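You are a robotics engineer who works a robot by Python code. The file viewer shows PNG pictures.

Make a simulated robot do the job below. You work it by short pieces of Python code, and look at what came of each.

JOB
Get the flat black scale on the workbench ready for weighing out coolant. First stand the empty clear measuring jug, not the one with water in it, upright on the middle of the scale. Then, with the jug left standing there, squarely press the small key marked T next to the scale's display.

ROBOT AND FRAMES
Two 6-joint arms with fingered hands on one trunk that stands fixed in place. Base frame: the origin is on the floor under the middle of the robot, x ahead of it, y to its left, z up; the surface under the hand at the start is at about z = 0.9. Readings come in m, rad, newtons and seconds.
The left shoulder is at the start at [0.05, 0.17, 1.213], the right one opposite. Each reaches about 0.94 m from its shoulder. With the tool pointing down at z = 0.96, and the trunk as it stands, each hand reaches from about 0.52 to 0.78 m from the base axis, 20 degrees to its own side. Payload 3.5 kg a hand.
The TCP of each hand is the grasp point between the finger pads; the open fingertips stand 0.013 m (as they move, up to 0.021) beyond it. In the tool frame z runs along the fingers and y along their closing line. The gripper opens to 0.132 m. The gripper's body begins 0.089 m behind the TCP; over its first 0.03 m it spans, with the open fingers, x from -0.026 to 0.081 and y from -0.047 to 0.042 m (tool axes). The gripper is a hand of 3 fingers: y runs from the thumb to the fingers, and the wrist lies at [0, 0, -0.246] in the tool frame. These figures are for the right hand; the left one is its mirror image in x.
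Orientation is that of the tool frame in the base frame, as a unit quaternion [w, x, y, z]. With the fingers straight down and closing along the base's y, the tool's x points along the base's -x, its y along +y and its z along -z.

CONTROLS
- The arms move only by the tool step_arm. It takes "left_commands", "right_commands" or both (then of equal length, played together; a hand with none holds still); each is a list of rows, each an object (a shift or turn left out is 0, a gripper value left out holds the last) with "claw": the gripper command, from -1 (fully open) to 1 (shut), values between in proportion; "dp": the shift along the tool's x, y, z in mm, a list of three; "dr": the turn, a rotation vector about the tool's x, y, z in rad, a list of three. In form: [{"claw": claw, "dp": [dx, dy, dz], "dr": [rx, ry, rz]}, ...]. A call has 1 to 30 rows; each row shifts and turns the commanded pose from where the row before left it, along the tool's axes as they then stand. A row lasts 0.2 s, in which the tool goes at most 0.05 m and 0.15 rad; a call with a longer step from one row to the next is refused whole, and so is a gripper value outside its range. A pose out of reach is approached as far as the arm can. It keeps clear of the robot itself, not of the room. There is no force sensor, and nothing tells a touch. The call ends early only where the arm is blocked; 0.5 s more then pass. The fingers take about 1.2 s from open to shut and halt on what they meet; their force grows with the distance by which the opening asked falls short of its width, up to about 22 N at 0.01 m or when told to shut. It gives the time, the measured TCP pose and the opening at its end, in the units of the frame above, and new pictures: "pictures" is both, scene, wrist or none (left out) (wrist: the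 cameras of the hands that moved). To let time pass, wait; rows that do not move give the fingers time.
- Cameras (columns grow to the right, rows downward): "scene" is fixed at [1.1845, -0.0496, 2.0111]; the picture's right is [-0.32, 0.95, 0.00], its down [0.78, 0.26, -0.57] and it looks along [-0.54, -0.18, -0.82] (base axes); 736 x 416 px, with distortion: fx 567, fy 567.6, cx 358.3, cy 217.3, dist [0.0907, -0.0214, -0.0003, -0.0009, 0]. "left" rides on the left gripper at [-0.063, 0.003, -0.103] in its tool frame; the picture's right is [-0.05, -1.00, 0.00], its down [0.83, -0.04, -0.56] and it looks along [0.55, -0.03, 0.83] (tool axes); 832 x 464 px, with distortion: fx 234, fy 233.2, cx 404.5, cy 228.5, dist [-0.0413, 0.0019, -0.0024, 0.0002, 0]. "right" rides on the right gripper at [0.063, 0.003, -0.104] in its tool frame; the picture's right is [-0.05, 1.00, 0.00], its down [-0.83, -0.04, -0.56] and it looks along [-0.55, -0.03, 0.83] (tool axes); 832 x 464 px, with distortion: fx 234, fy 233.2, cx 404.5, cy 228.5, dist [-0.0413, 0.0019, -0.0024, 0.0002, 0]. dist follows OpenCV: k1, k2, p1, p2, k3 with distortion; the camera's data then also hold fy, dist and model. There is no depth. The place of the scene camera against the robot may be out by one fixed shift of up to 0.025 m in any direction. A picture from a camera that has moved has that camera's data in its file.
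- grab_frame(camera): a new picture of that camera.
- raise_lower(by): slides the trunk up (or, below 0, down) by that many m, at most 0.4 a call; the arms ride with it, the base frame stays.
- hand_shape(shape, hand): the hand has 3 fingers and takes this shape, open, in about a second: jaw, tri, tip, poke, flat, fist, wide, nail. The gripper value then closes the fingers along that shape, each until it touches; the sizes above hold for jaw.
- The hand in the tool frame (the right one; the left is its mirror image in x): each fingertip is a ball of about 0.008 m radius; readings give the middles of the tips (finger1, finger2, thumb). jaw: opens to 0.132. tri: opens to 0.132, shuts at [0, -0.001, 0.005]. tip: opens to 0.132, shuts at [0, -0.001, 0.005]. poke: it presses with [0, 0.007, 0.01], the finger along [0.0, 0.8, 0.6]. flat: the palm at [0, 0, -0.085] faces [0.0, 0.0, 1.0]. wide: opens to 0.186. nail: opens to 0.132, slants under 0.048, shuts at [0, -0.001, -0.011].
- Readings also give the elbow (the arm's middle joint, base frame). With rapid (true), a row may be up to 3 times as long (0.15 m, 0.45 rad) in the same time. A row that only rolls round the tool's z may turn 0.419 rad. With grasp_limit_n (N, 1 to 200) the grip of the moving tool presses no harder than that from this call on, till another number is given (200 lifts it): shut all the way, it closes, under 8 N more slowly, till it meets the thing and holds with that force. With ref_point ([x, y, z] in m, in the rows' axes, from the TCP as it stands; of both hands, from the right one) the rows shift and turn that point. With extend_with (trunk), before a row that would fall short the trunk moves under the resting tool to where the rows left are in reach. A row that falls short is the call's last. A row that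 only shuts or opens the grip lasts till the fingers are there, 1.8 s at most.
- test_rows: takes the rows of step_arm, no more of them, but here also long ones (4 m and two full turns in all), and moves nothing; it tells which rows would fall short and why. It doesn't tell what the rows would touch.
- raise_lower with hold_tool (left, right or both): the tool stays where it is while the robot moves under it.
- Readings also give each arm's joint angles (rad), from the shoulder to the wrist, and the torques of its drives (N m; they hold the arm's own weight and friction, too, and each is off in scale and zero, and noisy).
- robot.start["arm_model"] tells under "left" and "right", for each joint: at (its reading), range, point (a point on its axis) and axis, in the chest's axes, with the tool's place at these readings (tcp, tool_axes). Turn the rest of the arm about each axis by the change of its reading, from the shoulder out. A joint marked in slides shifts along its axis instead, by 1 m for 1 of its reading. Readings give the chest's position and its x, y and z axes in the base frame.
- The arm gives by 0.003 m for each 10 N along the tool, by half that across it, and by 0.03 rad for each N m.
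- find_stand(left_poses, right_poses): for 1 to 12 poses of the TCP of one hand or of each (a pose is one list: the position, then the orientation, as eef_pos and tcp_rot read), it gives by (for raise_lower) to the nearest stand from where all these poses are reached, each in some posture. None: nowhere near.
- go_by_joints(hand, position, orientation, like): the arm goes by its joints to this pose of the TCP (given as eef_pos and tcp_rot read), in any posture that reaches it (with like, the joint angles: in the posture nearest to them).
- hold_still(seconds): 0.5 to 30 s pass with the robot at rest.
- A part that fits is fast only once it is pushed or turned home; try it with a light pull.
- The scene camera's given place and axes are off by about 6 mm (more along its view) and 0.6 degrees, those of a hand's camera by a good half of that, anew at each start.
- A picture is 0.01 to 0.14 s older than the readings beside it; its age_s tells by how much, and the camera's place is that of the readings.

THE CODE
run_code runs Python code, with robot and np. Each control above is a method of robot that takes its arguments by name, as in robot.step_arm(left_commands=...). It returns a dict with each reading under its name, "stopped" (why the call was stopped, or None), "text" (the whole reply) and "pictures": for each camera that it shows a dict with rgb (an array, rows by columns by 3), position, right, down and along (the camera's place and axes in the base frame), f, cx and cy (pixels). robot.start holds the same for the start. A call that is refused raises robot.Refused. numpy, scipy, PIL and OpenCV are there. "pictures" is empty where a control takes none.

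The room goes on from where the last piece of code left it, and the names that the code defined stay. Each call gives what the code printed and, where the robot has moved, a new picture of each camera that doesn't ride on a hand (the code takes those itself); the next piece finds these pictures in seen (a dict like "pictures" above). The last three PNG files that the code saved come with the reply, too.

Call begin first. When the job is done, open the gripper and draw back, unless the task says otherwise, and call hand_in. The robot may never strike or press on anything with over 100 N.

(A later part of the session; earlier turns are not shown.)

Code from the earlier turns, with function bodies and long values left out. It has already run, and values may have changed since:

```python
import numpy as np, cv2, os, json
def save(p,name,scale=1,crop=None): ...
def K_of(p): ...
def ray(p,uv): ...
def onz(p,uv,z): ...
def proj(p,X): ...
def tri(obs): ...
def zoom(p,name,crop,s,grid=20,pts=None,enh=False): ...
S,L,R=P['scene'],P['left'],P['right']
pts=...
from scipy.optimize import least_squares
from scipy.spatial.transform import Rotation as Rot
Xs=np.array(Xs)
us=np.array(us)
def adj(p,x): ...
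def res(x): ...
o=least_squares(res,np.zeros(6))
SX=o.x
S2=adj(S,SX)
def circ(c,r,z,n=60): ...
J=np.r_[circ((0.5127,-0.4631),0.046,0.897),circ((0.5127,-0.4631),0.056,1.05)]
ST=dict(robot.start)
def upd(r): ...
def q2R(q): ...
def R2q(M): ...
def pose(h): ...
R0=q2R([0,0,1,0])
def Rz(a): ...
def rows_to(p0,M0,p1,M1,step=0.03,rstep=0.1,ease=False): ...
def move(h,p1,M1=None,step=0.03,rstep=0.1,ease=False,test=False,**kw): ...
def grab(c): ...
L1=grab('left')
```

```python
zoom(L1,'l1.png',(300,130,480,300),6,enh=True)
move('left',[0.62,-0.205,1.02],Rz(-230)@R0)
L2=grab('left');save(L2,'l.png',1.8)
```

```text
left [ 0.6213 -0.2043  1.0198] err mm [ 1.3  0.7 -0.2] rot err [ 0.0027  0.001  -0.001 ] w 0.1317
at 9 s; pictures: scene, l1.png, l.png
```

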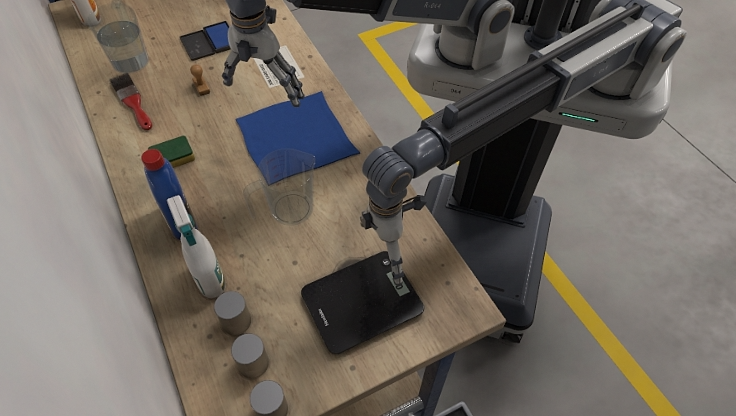

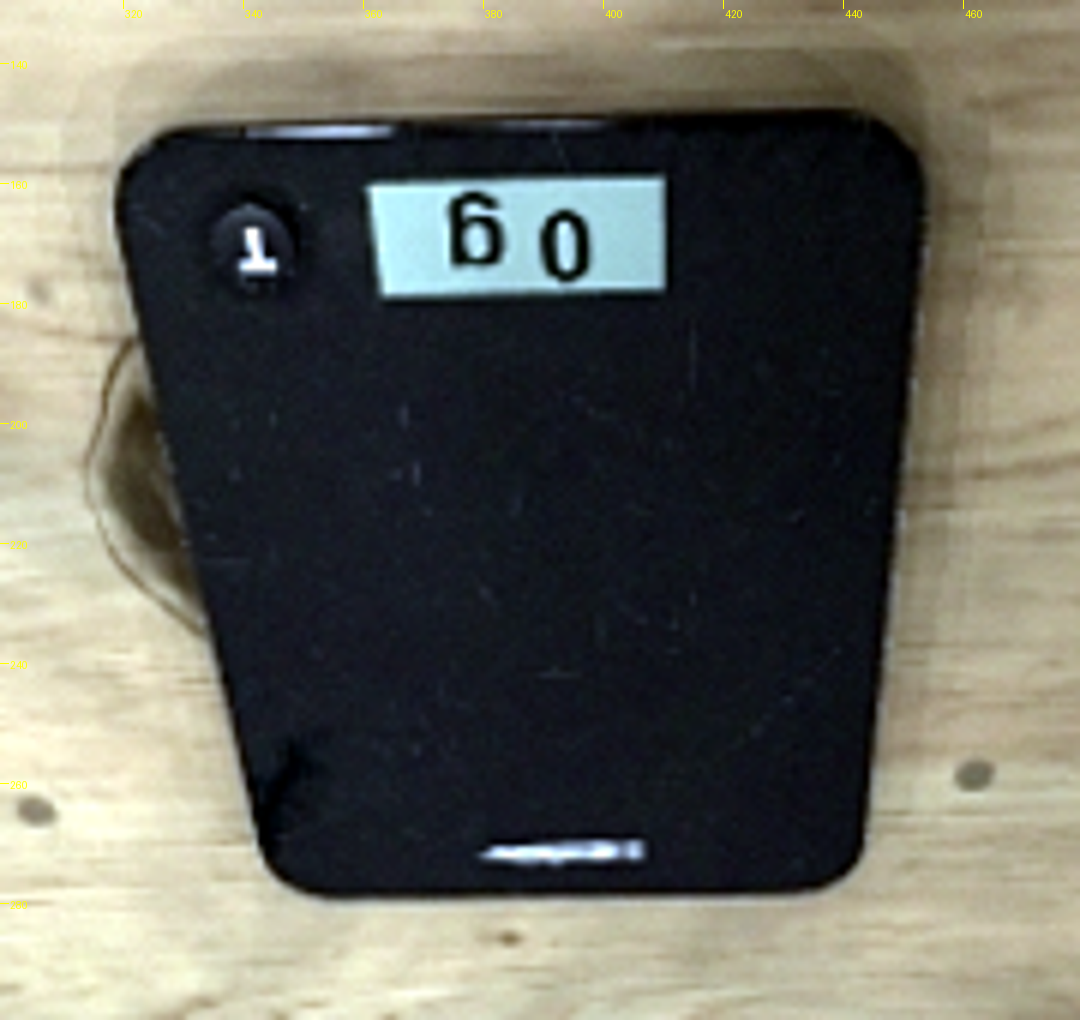

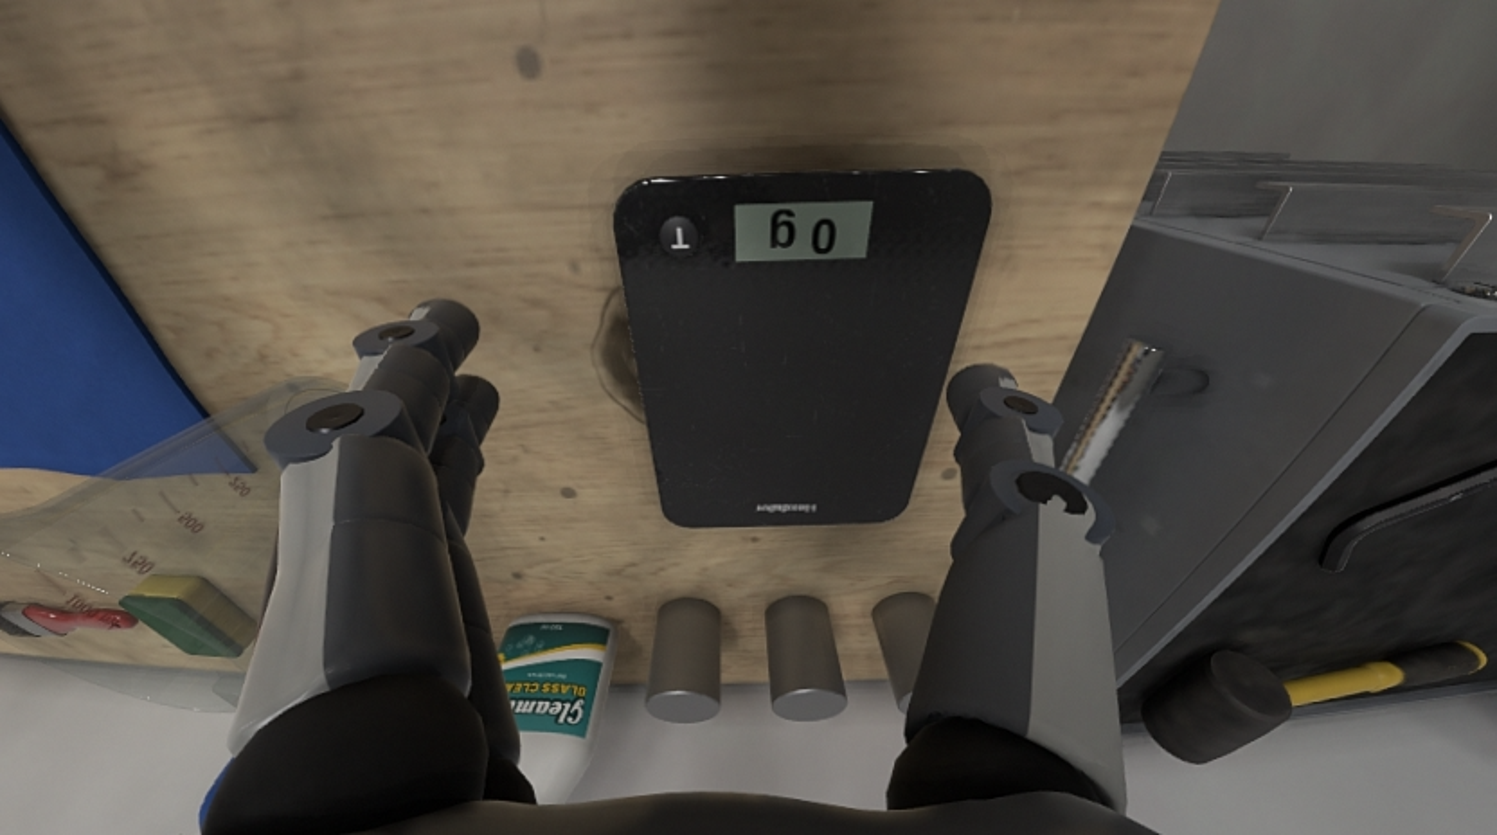

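```python
zoom(L2,'l2.png',(330,80,570,305),5,enh=True)
move('left',[0.62,-0.16,1.02],Rz(-130)@R0,rstep=0.14)
move('left',[0.64,-0.15,1.02],Rz(-40)@R0,rstep=0.14)
L3=grab('left');save(L3,'l.png',1.8)
```

```text
left [ 0.6192 -0.1601  1.0189] err mm [-0.8 -0.1 -1.1] rot err [ 0.0017 -0.0036  0.0054] w 0.1317
left [ 0.6383 -0.1509  1.021 ] err mm [-1.7 -0.9  1. ] rot err [-0.0089 -0.001  -0.0023] w 0.1317
at 15 s; pictures: scene, l2.png, l.png
```

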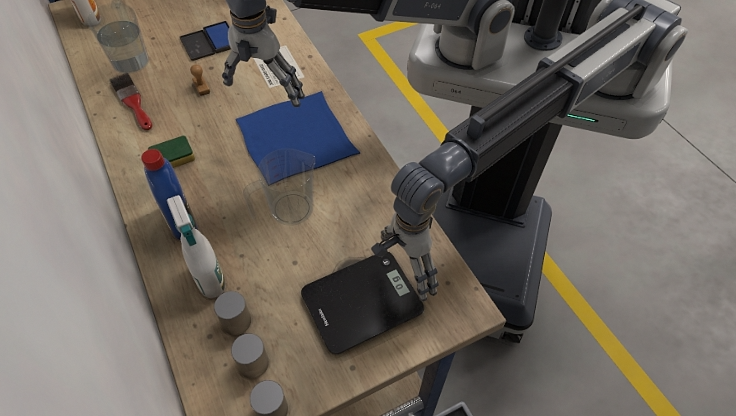

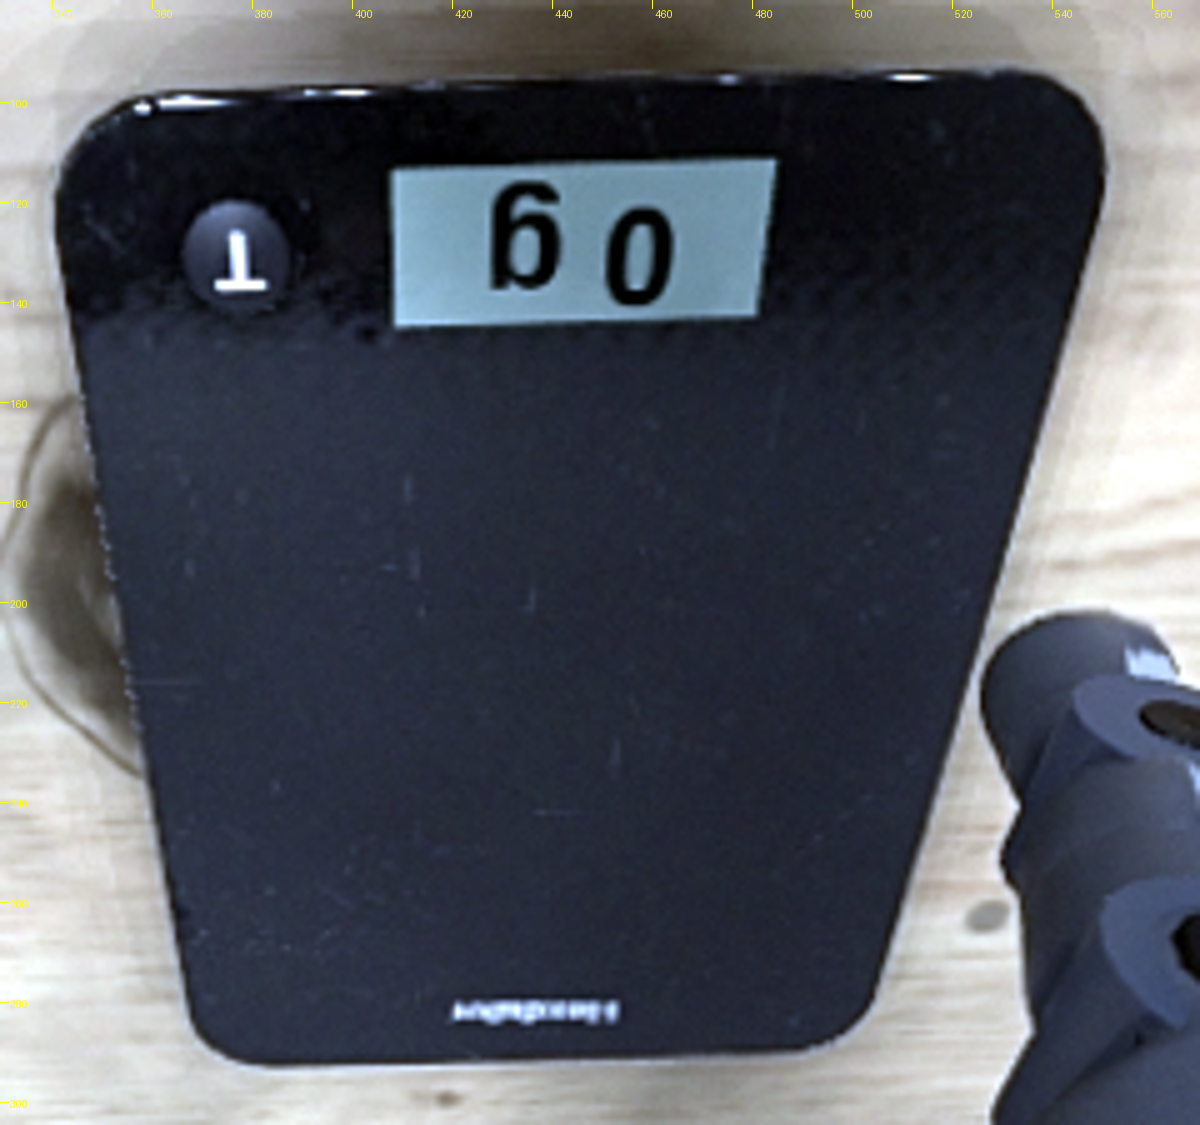

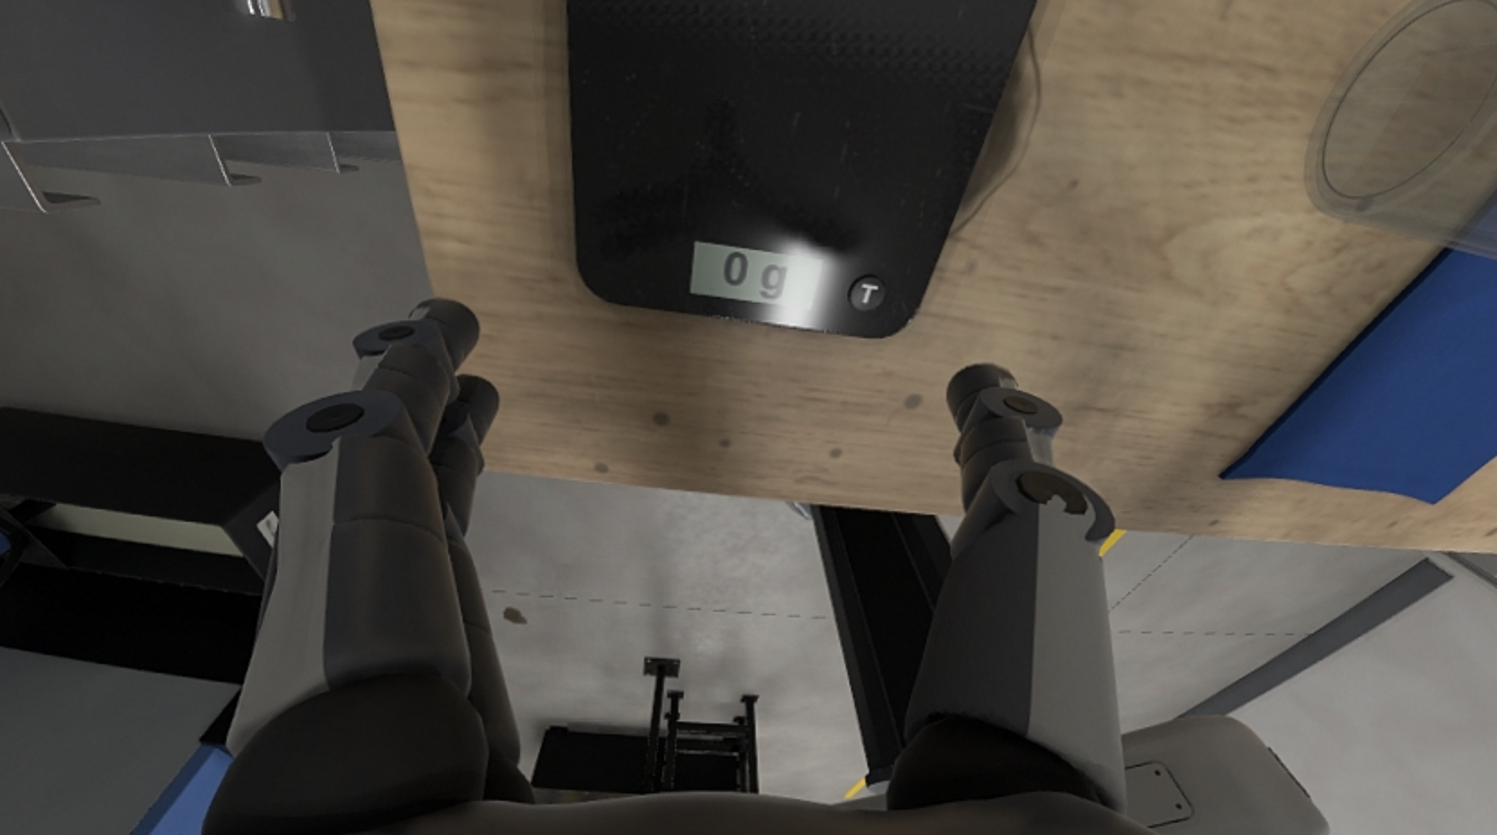

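```python
zoom(L3,'l3.png',(310,100,530,270),6,enh=False)
```

```text
at 15 s; pictures: l3.png
```

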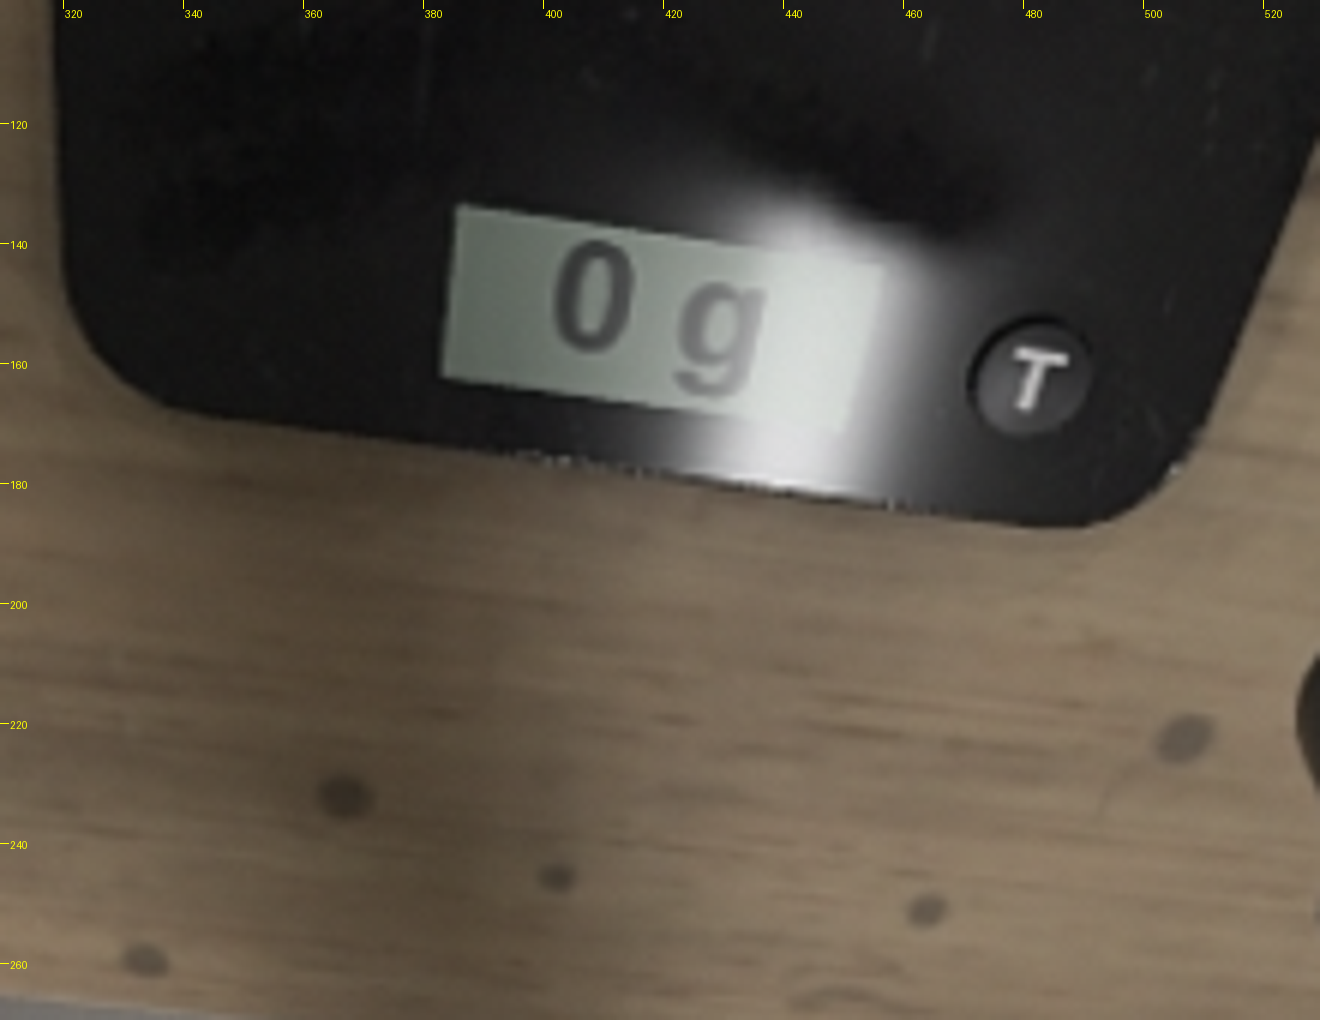

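```python
def adjc(p,x):
    q=dict(p);B=np.c_[p['right'],p['down'],p['along']]
    q['position']=np.array(p['position'])+B@x[:3];B2=B@Rot.from_rotvec(x[3:6]).as_matrix()
    q['right'],q['down'],q['along']=B2.T;return q
OB={'BL':[(L,(483.25,54.25)),(L1,(410.5,158.7)),(L2,(485.1,110.9)),(L3,(383,162.2))],
'TL':[(L,(499.75,40)),(L1,(410.5,177.8)),(L2,(481.1,142.7)),(L3,(385.7,133.5))],
'TR':[(L,(522.25,81.5)),(L1,(363.2,179.2)),(L2,(408.3,144.9)),(L3,(456.8,143.8))],
'BR':[(L,(506.75,94.75)),(L1,(360.7,160.3)),(L2,(407.5,113.3)),(L3,(449.7,171.5))],
'T':[(L,(523.25,103)),(L1,(342,171)),(L2,(377.3,131.5)),(L3,(481.7,162.7))],
'kB':[(L,(497,160.3)),(L1,(287.8,111.2)),(L2,(292.8,34)),(L3,(507,222.7))],
'kC':[(L,(461.6,162.2)),(L1,(309,62.8)),(L3,(464,251.3))],
'kD':[(L,(422.2,97.5)),(L1,(419,71.7)),(L3,(366.8,232.2))],
'kA':[(L,(656.8,73.7)),(L1,(305.5,264.3)),(L2,(315,272.8))]}
X0=[]
for k,v in OB.items():
    X,e=tri(v);print(k,np.round(X,4),e);X0.append(X)
def res(x):
    r=[x[:3]/0.003,x[3:6]/0.006]
    for i,(k,v) in enumerate(OB.items()):
        for p,uv in v:r.append((proj(adjc(p,x[:6]),x[6+3*i:9+3*i])[0]-uv)/0.5)
    return np.concatenate(r)
o=least_squares(res,np.r_[np.zeros(6),np.ravel(X0)]);LX=o.x[:6];print(np.round(LX,4),np.std(o.fun))
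W={k:o.x[6+3*i:9+3*i] for i,k in enumerate(OB)}
for k in W:print(k,np.round(W[k],4))
zs=np.mean([W[k][2] for k in['BL','TL','TR','BR']])
u=W['BR']+W['TR']-W['BL']-W['TL'];u[2]=0;u/=np.linalg.norm(u);v=np.cross([0,0,1],u);print(u,v)
c=adjc(L2,LX)
for n,uv in {'front':(440,95.5),'back':(440,291),'side1':(351,195),'side2':(528.5,195)}.items():
    X=onz(c,uv,zs);print(n,np.round(X,4),X@u,X@v)
```

```text
BL [ 0.6469 -0.1333  0.9079] [0.0058, 0.0034, 0.0039, 0.0026]
TL [ 0.6648 -0.1516  0.9076] [0.0049, 0.0033, 0.0034, 0.0028]
TR [ 0.6196 -0.1972  0.9051] [0.0053, 0.0029, 0.0034, 0.0026]
BR [ 0.6014 -0.1785  0.9072] [0.0058, 0.0031, 0.0038, 0.0029]
T [ 0.5918 -0.2066  0.9077] [0.0059, 0.003, 0.0036, 0.0019]
kB [ 0.4989 -0.198   0.8905] [0.0067, 0.0033, 0.0049, 0.0021]
kC [ 0.4945 -0.1368  0.8924] [0.0048, 0.0055, 0.0017]
kD [ 0.5904 -0.0593  0.8917] [0.0042, 0.0056, 0.0029]
kA [ 0.6524 -0.4473  0.8524] [0.0028, 0.0023, 0.0023]
[ 0.0052  0.0041  0.0035  0.0004 -0.0062 -0.0099] 0.841525634864612
BL [ 0.6455 -0.1342  0.9199]
TL [ 0.6624 -0.1514  0.9206]
TR [ 0.62   -0.1943  0.92  ]
BR [ 0.6027 -0.1771  0.9202]
T [ 0.594  -0.2034  0.922 ]
kB [ 0.503  -0.1976  0.8988]
kC [ 0.4964 -0.1378  0.8992]
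kD [ 0.5896 -0.0619  0.9007]
kA [ 0.6454 -0.3923  0.907 ]
[-0.70410741 -0.71009349  0.        ] [ 0.71009349 -0.70410741  0.        ]
front [ 0.6119 -0.1514  0.9202] -0.3233334636612388 0.5411076737175452
back [ 0.7728 -0.2966  0.9202] -0.3335637517738142 0.757611998327569
side1 [ 0.6122 -0.2651  0.9202] -0.2428257660835096 0.6214134339213238
side2 [ 0.7343 -0.1492  0.9202] -0.41109951863685334 0.6264549197017101
at 15 s; pictures: none, as the robot has not moved
```

```python
move('left',[0.56,-0.08,1.10],Rz(-140)@R0,rstep=0.14)
move('left',[0.52,-0.02,1.10],Rz(-250)@R0,rstep=0.14)
r=upd(robot.hand_shape(shape='poke',hand='left'));print(r['text'])
L4=grab('left');save(L4,'l.png',1.5)
s=grab('scene');zoom(s,'s.png',(400,60,600,260),5)
```

```text
left [ 0.5606 -0.0804  1.1014] err mm [ 0.6 -0.4  1.4] rot err [-0.0007  0.0019 -0.0066] w 0.1317
left [ 0.5202 -0.0203  1.0999] err mm [ 0.2 -0.3 -0.1] rot err [0.0039 0.0021 0.0036] w 0.1317
clock: 22.6
left_eef_pos: [0.5202, -0.0206, 1.1]
left_tcp_rot: [-0.001, 0.821, -0.571, -0.001]
left_gripper_width: 0.0001
left_shape: poke
left_fingertips: [[-0.0117, 0.0163, -0.0194], [0.0119, 0.0154, -0.019], [0.0, 0.0273, -0.0146]]
left_joint angles: [-0.384, 1.831, 0.0, 0.105, -0.003, -1.833, -2.403]
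left_joint torques: [-0.95, 10.43, -0.09, 5.59, 0.54, 0.15, -0.05]
left_elbow: [0.4277, 0.0154, 1.3238]
right_eef_pos: [0.455, -0.509, 1.2134]
right_tcp_rot: [0.0, 0.0, 1.0, 0.0]
right_gripper_width: 0.132
right_shape: jaw
right_fingertips: [[0.012, 0.0737, 0.0047], [-0.0116, 0.074, 0.0053], [0.0004, -0.0753, 0.0035]]
right_joint angles: [0.696, 2.011, 0.0, 0.162, 0.0, -2.011, -2.267]
right_joint torques: [-0.67, 13.66, 1.03, 13.96, 0.02, -0.05, 0.1]
right_elbow: [0.3842, -0.4492, 1.4156]
trunk travel left (down, up): [-0.698, 0.012]
chest position: [0.0008, -0.0009, 1.2133]
chest axes: [[1.0, 0.0, -0.0008], [0.0, 1.0, 0.0007], [0.0008, -0.0007, 1.0]]
at 23 s; pictures: scene, l.png, s.png
```

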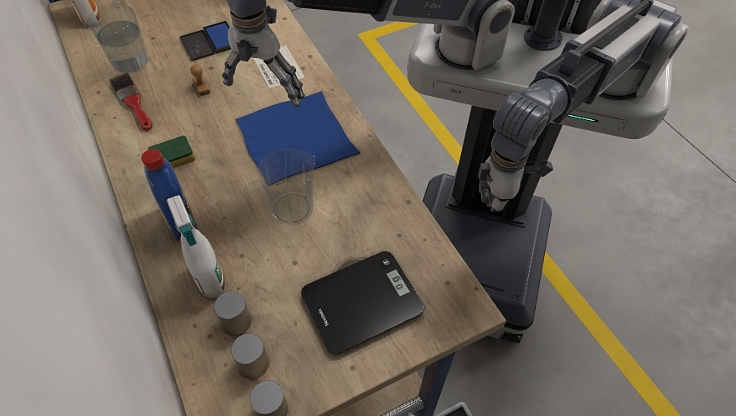

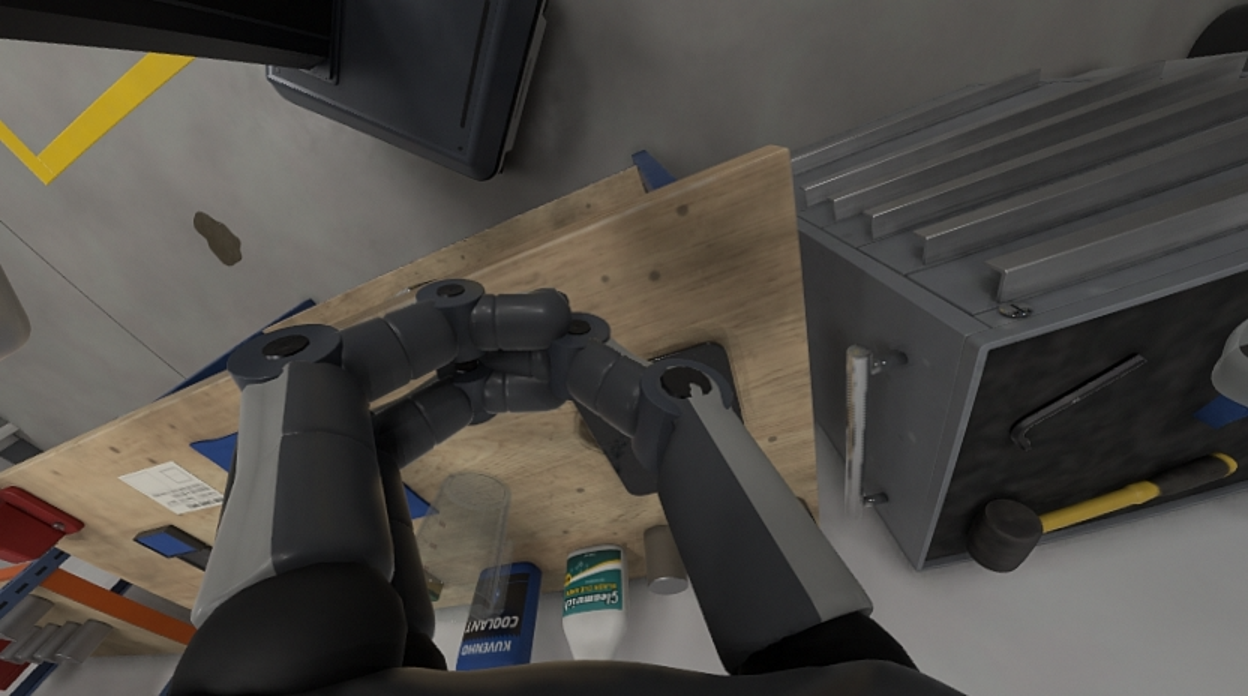

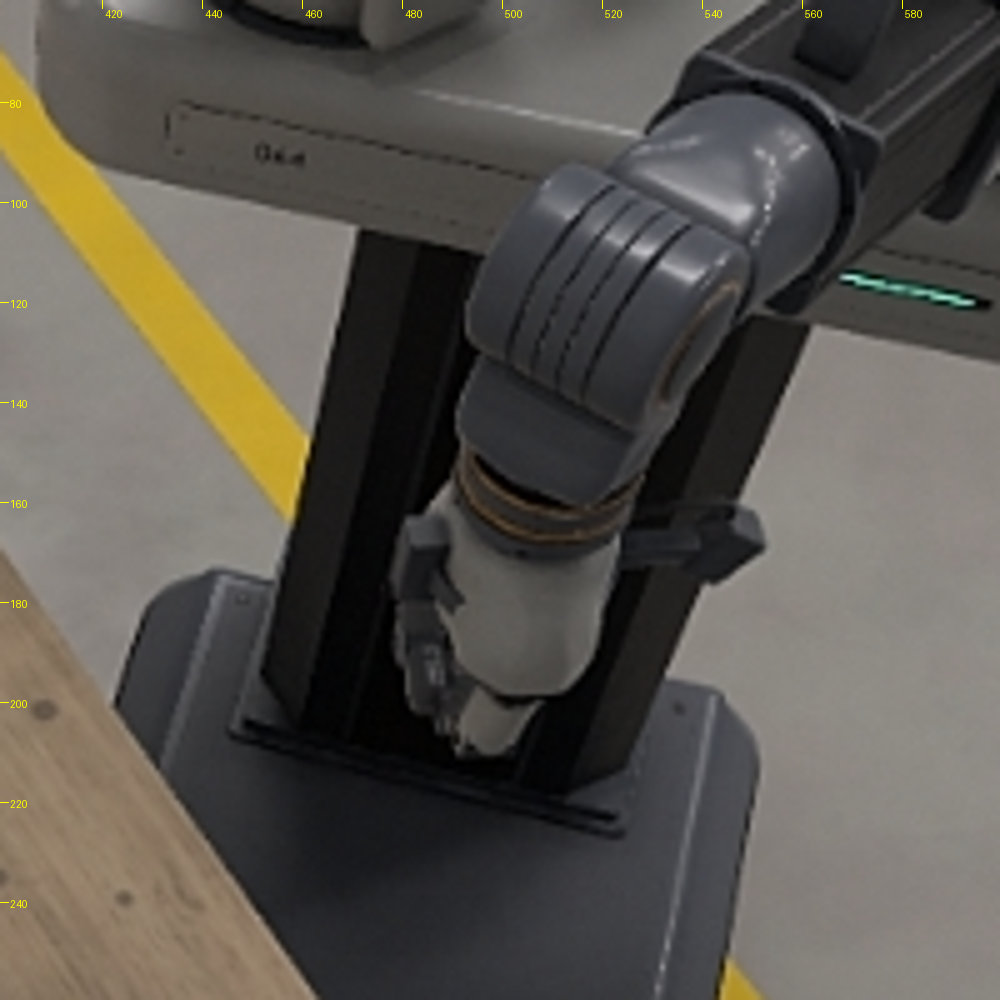

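```python
r=upd(robot.hold_still(seconds=1.5));print(r['left_fingertips'],r['left_gripper_width'])
L4=grab('left');save(L4,'l.png',1.5)
```

```text
[[-0.0123, 0.0146, -0.0202], [0.0115, 0.0151, -0.0194], [-0.0005, 0.0262, -0.0166]] 0.0001
at 24 s; pictures: scene, l.png
```

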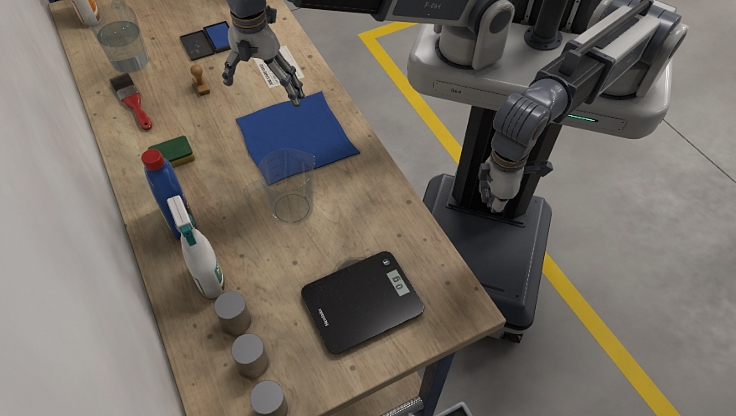

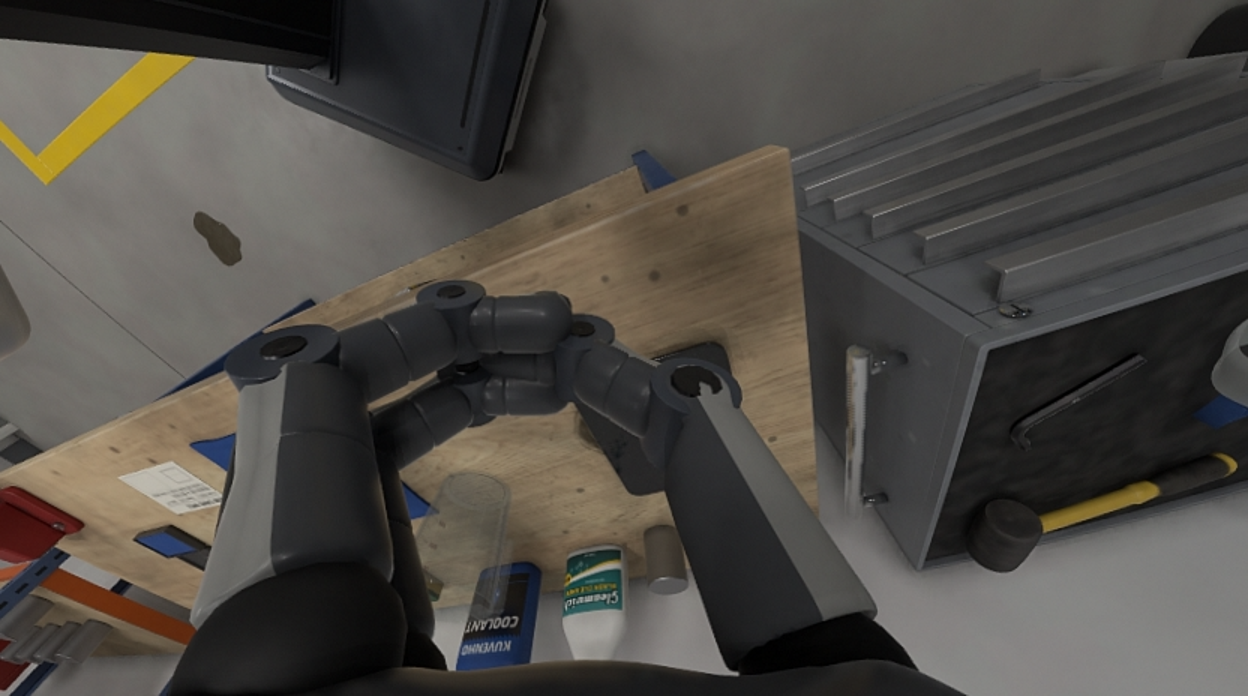

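```python
def shp(h,s):
    r=upd(robot.hand_shape(shape=s,hand=h));print(s,r[h+'_fingertips'],r[h+'_gripper_width']);return r
def claw(h,c,n=1,**kw):
    r=upd(robot.step_arm(**{h+'_commands':[{'claw':c}]*n},**kw));print('claw',c,r[h+'_fingertips'],r[h+'_gripper_width']);return r
shp('left','jaw')
shp('left','fist');save(grab('left'),'l1.png',1.2)
shp('left','poke');save(grab('left'),'l2.png',1.2)
r=upd(robot.hold_still(seconds=1));print(r['left_fingertips'])
```

```text
jaw [[-0.0116, 0.07, 0.0066], [0.0126, 0.0698, 0.0058], [0.0001, -0.0699, 0.0073]] 0.1299
fist [[-0.0116, -0.035, -0.0742], [0.0119, -0.034, -0.0749], [0.0005, 0.008, -0.0043]] 0.0
poke [[-0.0123, -0.0136, -0.0441], [0.0115, -0.0138, -0.0435], [-0.0003, 0.042, -0.0219]] 0.0
[[-0.0123, -0.0136, -0.0441], [0.0118, -0.0139, -0.0448], [0.0001, 0.0409, -0.0213]]
at 29 s; pictures: scene, l1.png, l2.png
```

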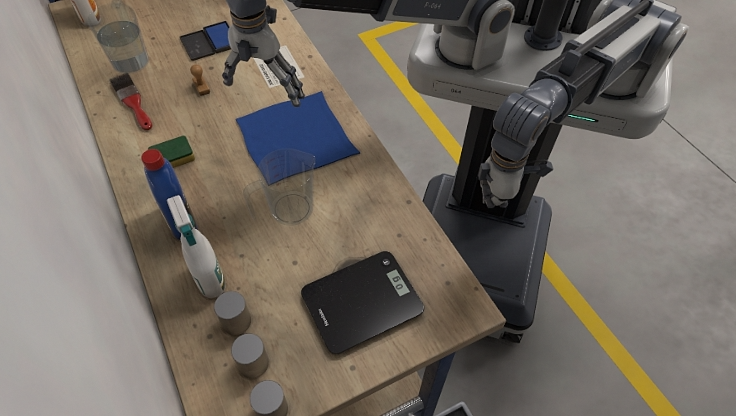

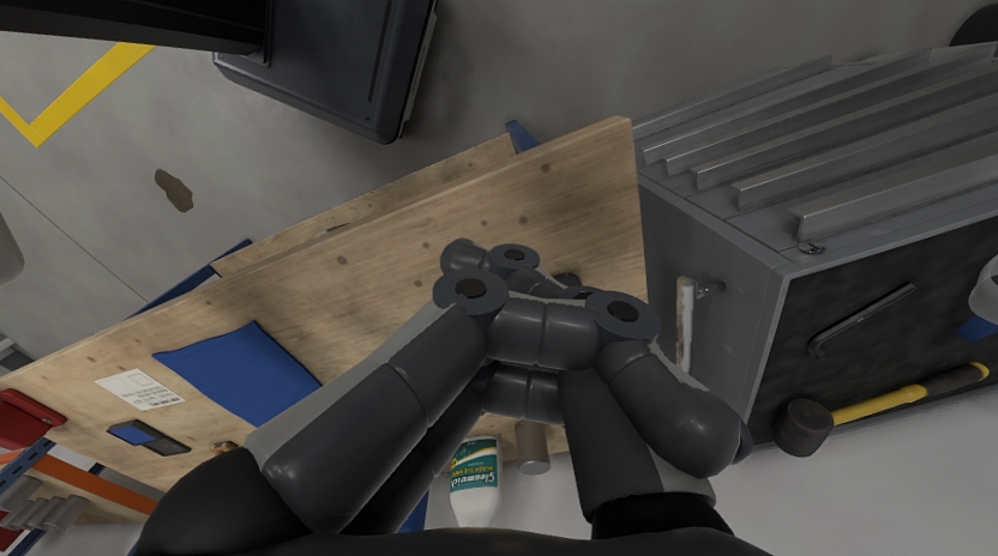

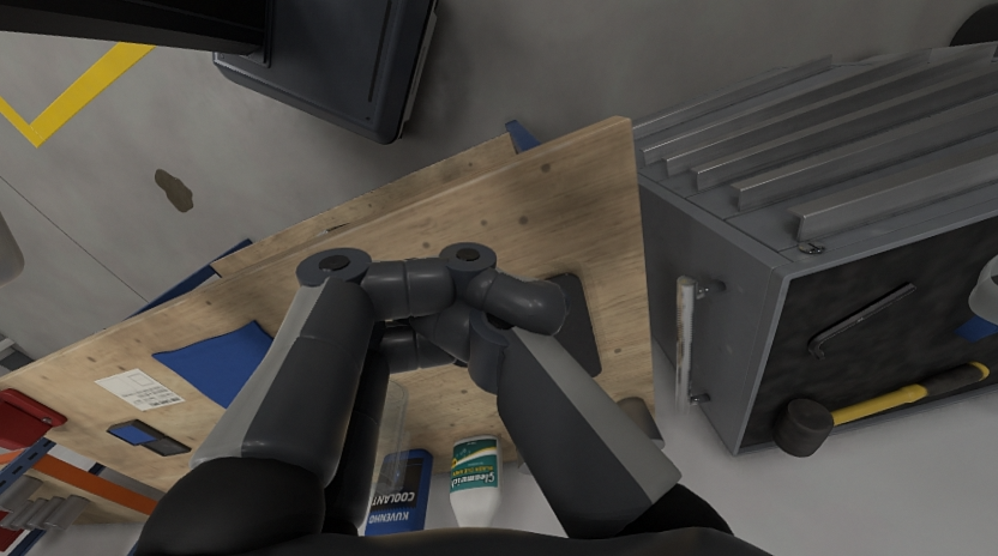

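```python
claw('left',-1,5);save(grab('left'),'l1.png',1.2)
claw('left',0,5)
claw('left',1,5);save(grab('left'),'l2.png',1.2)
claw('left',-1,5)
shp('left','flat');save(grab('left'),'l3.png',1.2)
```

```text
claw -1 [[-0.0122, -0.0144, -0.0429], [0.0121, -0.0146, -0.0431], [-0.0004, 0.0404, -0.0211]] 0.0
claw 0 [[-0.0122, -0.0144, -0.0429], [0.0121, -0.0146, -0.0431], [-0.0004, 0.0404, -0.0211]] 0.0
claw 1 [[-0.0122, -0.0144, -0.0429], [0.0121, -0.0146, -0.0431], [-0.0008, 0.04, -0.0196]] 0.0
claw -1 [[-0.0122, -0.0144, -0.0429], [0.0121, -0.0146, -0.0431], [-0.0008, 0.04, -0.0196]] 0.0
flat [[-0.0113, -0.0121, 0.0058], [0.0124, -0.0124, 0.0056], [0.0, 0.0278, -0.0029]] 0.1261
at 46 s; pictures: scene, l1.png, l2.png, l3.png
```

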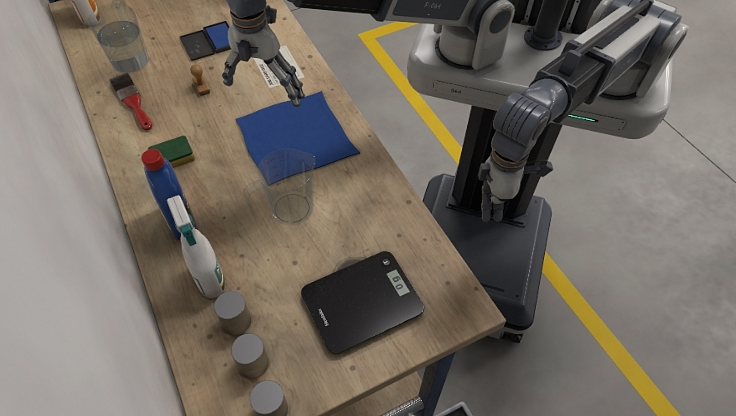

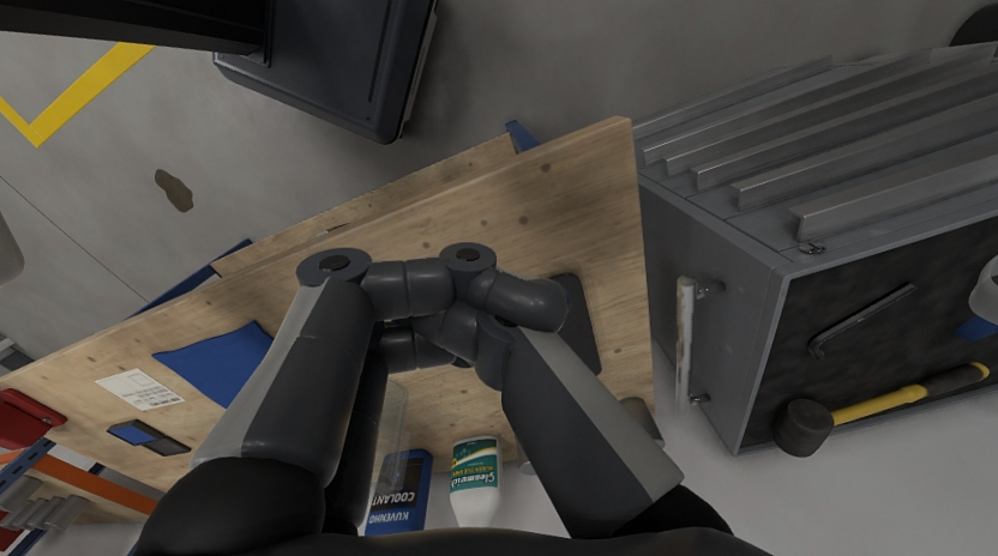

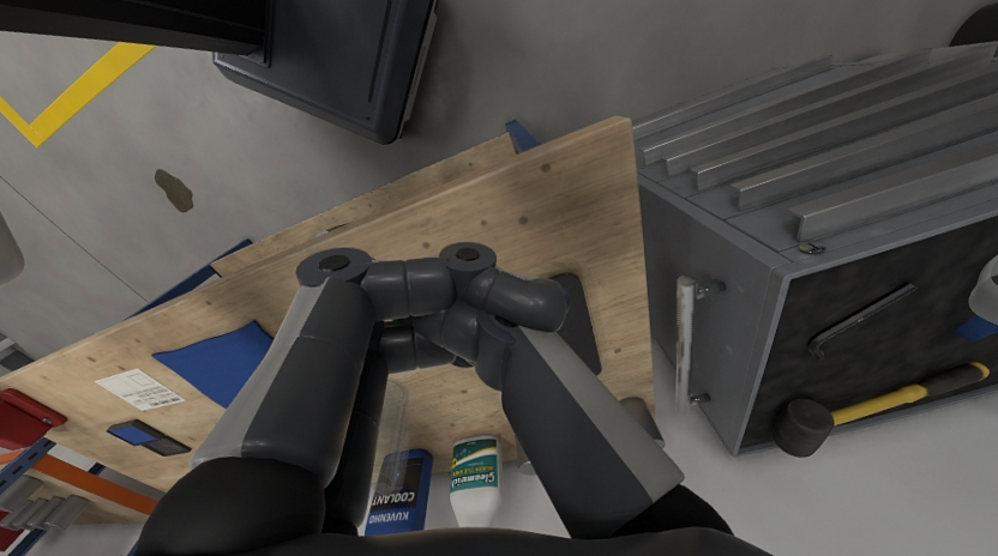

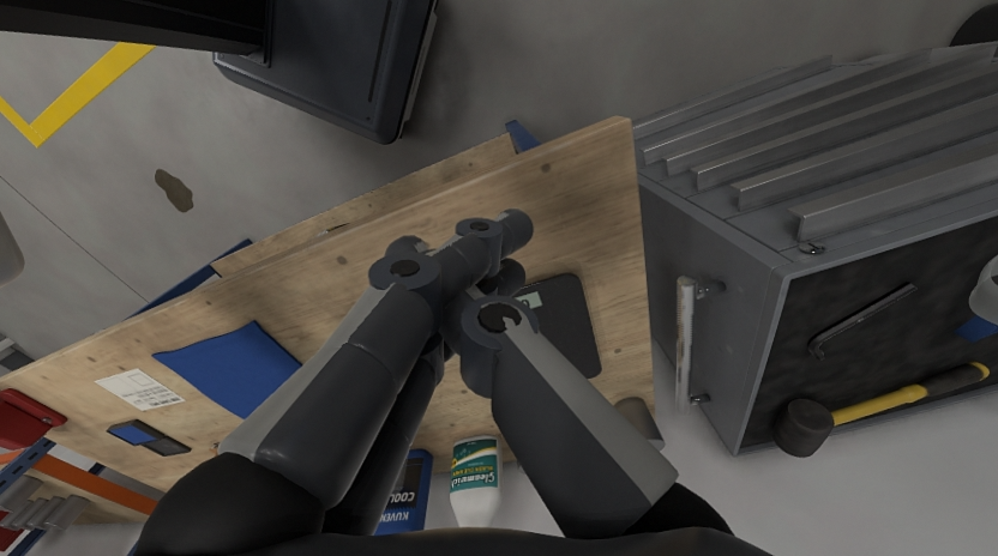

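```python
shp('left','jaw')
r=upd(robot.hold_still(seconds=1));print(r['left_fingertips'],r['left_gripper_width'])
save(grab('left'),'l1.png',1.2)
```

```text
jaw [[-0.0119, 0.0636, 0.0102], [0.0124, 0.0629, 0.0083], [0.0001, -0.0561, 0.0111]] 0.1317
[[-0.0123, 0.0738, 0.0048], [0.0126, 0.0737, 0.0057], [-0.0003, -0.0754, 0.0034]] 0.1316
at 48 s; pictures: scene, l1.png
```

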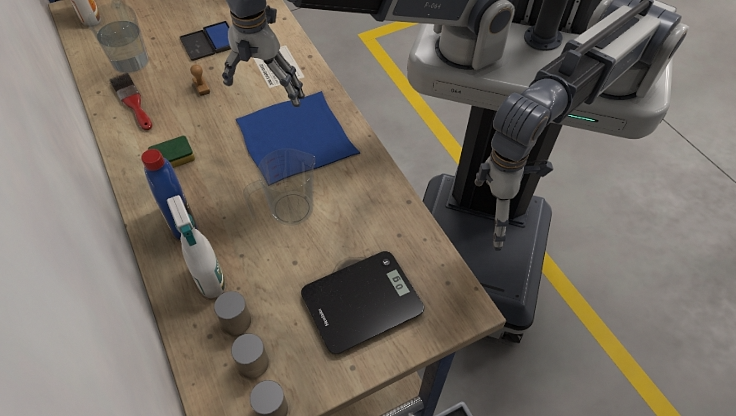

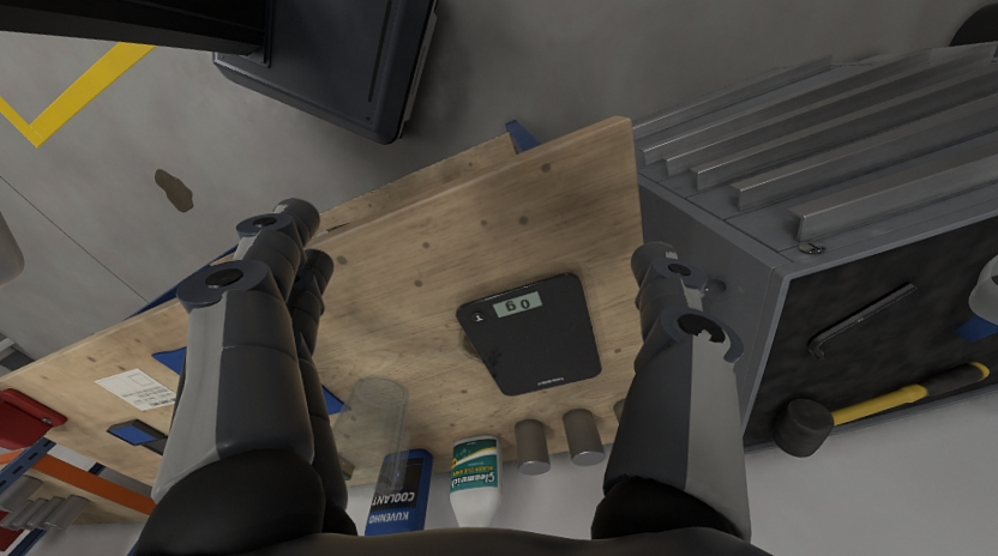

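```python
def toolray(p,uv,h,xpl):
    o,d=ray(p,uv);t,M=pose(h);o=M.T@(o-t);d=M.T@d;return o+d*(xpl-o[0])/d[0]
L5=grab('left')
for n,uv,xp in[('th j2',(583,272),-0.012),('th j3',(566.5,224),-0.010),('f j2',(187.5,231),-0.023),('f j3',(220,184.5),-0.021)]:
    print(n,np.round(toolray(adjc(L5,LX),uv,'left',xp),4))
JC=np.array([0.510,-0.462]);SC=np.array([0.6925,-0.2248]);KEY=W['T'].copy()
move('right',[JC[0],JC[1],1.14],Rz(-40)@R0,test=True)
for a in(-40,-70,-100):
    print(a,robot.find_stand(right_poses=[[*JC,1.025]+R2q(Rz(-40)@R0),[*SC,1.09]+R2q(Rz(a)@R0),[*SC,1.04]+R2q(Rz(a)@R0)])['text'])
```

```text
th j2 [-0.012  -0.0595 -0.0522]
th j3 [-0.01   -0.0737 -0.0201]
f j2 [-0.023   0.0519 -0.0564]
f j3 [-0.021   0.0663 -0.0234]
every row is in reach
right fingertips at the last pose, as now bent (base frame): [[0.548, -0.397, 1.137], [0.567, -0.413, 1.137], [0.462, -0.519, 1.138]]
-40 by: 0.0
-70 by: 0.0
-100 by: 0.0
at 48 s; pictures: scene
```

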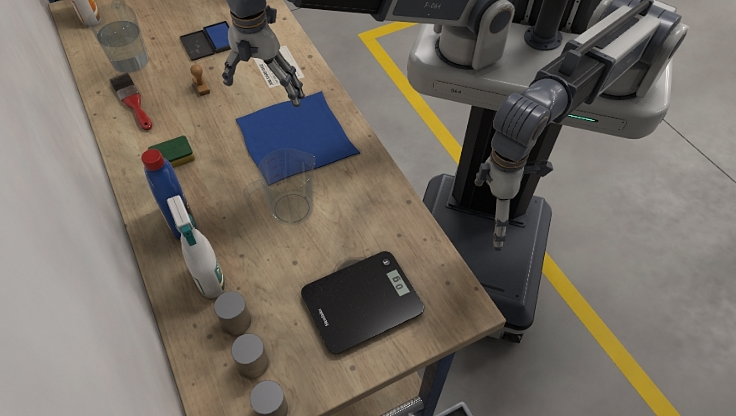

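```python
MG=Rz(-40)@R0
move('right',[JC[0],JC[1],1.14],MG)
R1=grab('right');L5=grab('left')
J=np.r_[circ(JC,0.047,0.901),circ(JC,0.057,1.052)]
zoom(R1,'r.png',(180,0,640,330),3,pts=proj(R1,J))
save(R1,'r1.png',1.8)
```

```text
right [ 0.5094 -0.4626  1.1427] err mm [-0.6 -0.6  2.7] rot err [ 0.0005 -0.0044  0.0002] w 0.132
at 50 s; pictures: scene, r.png, r1.png
```

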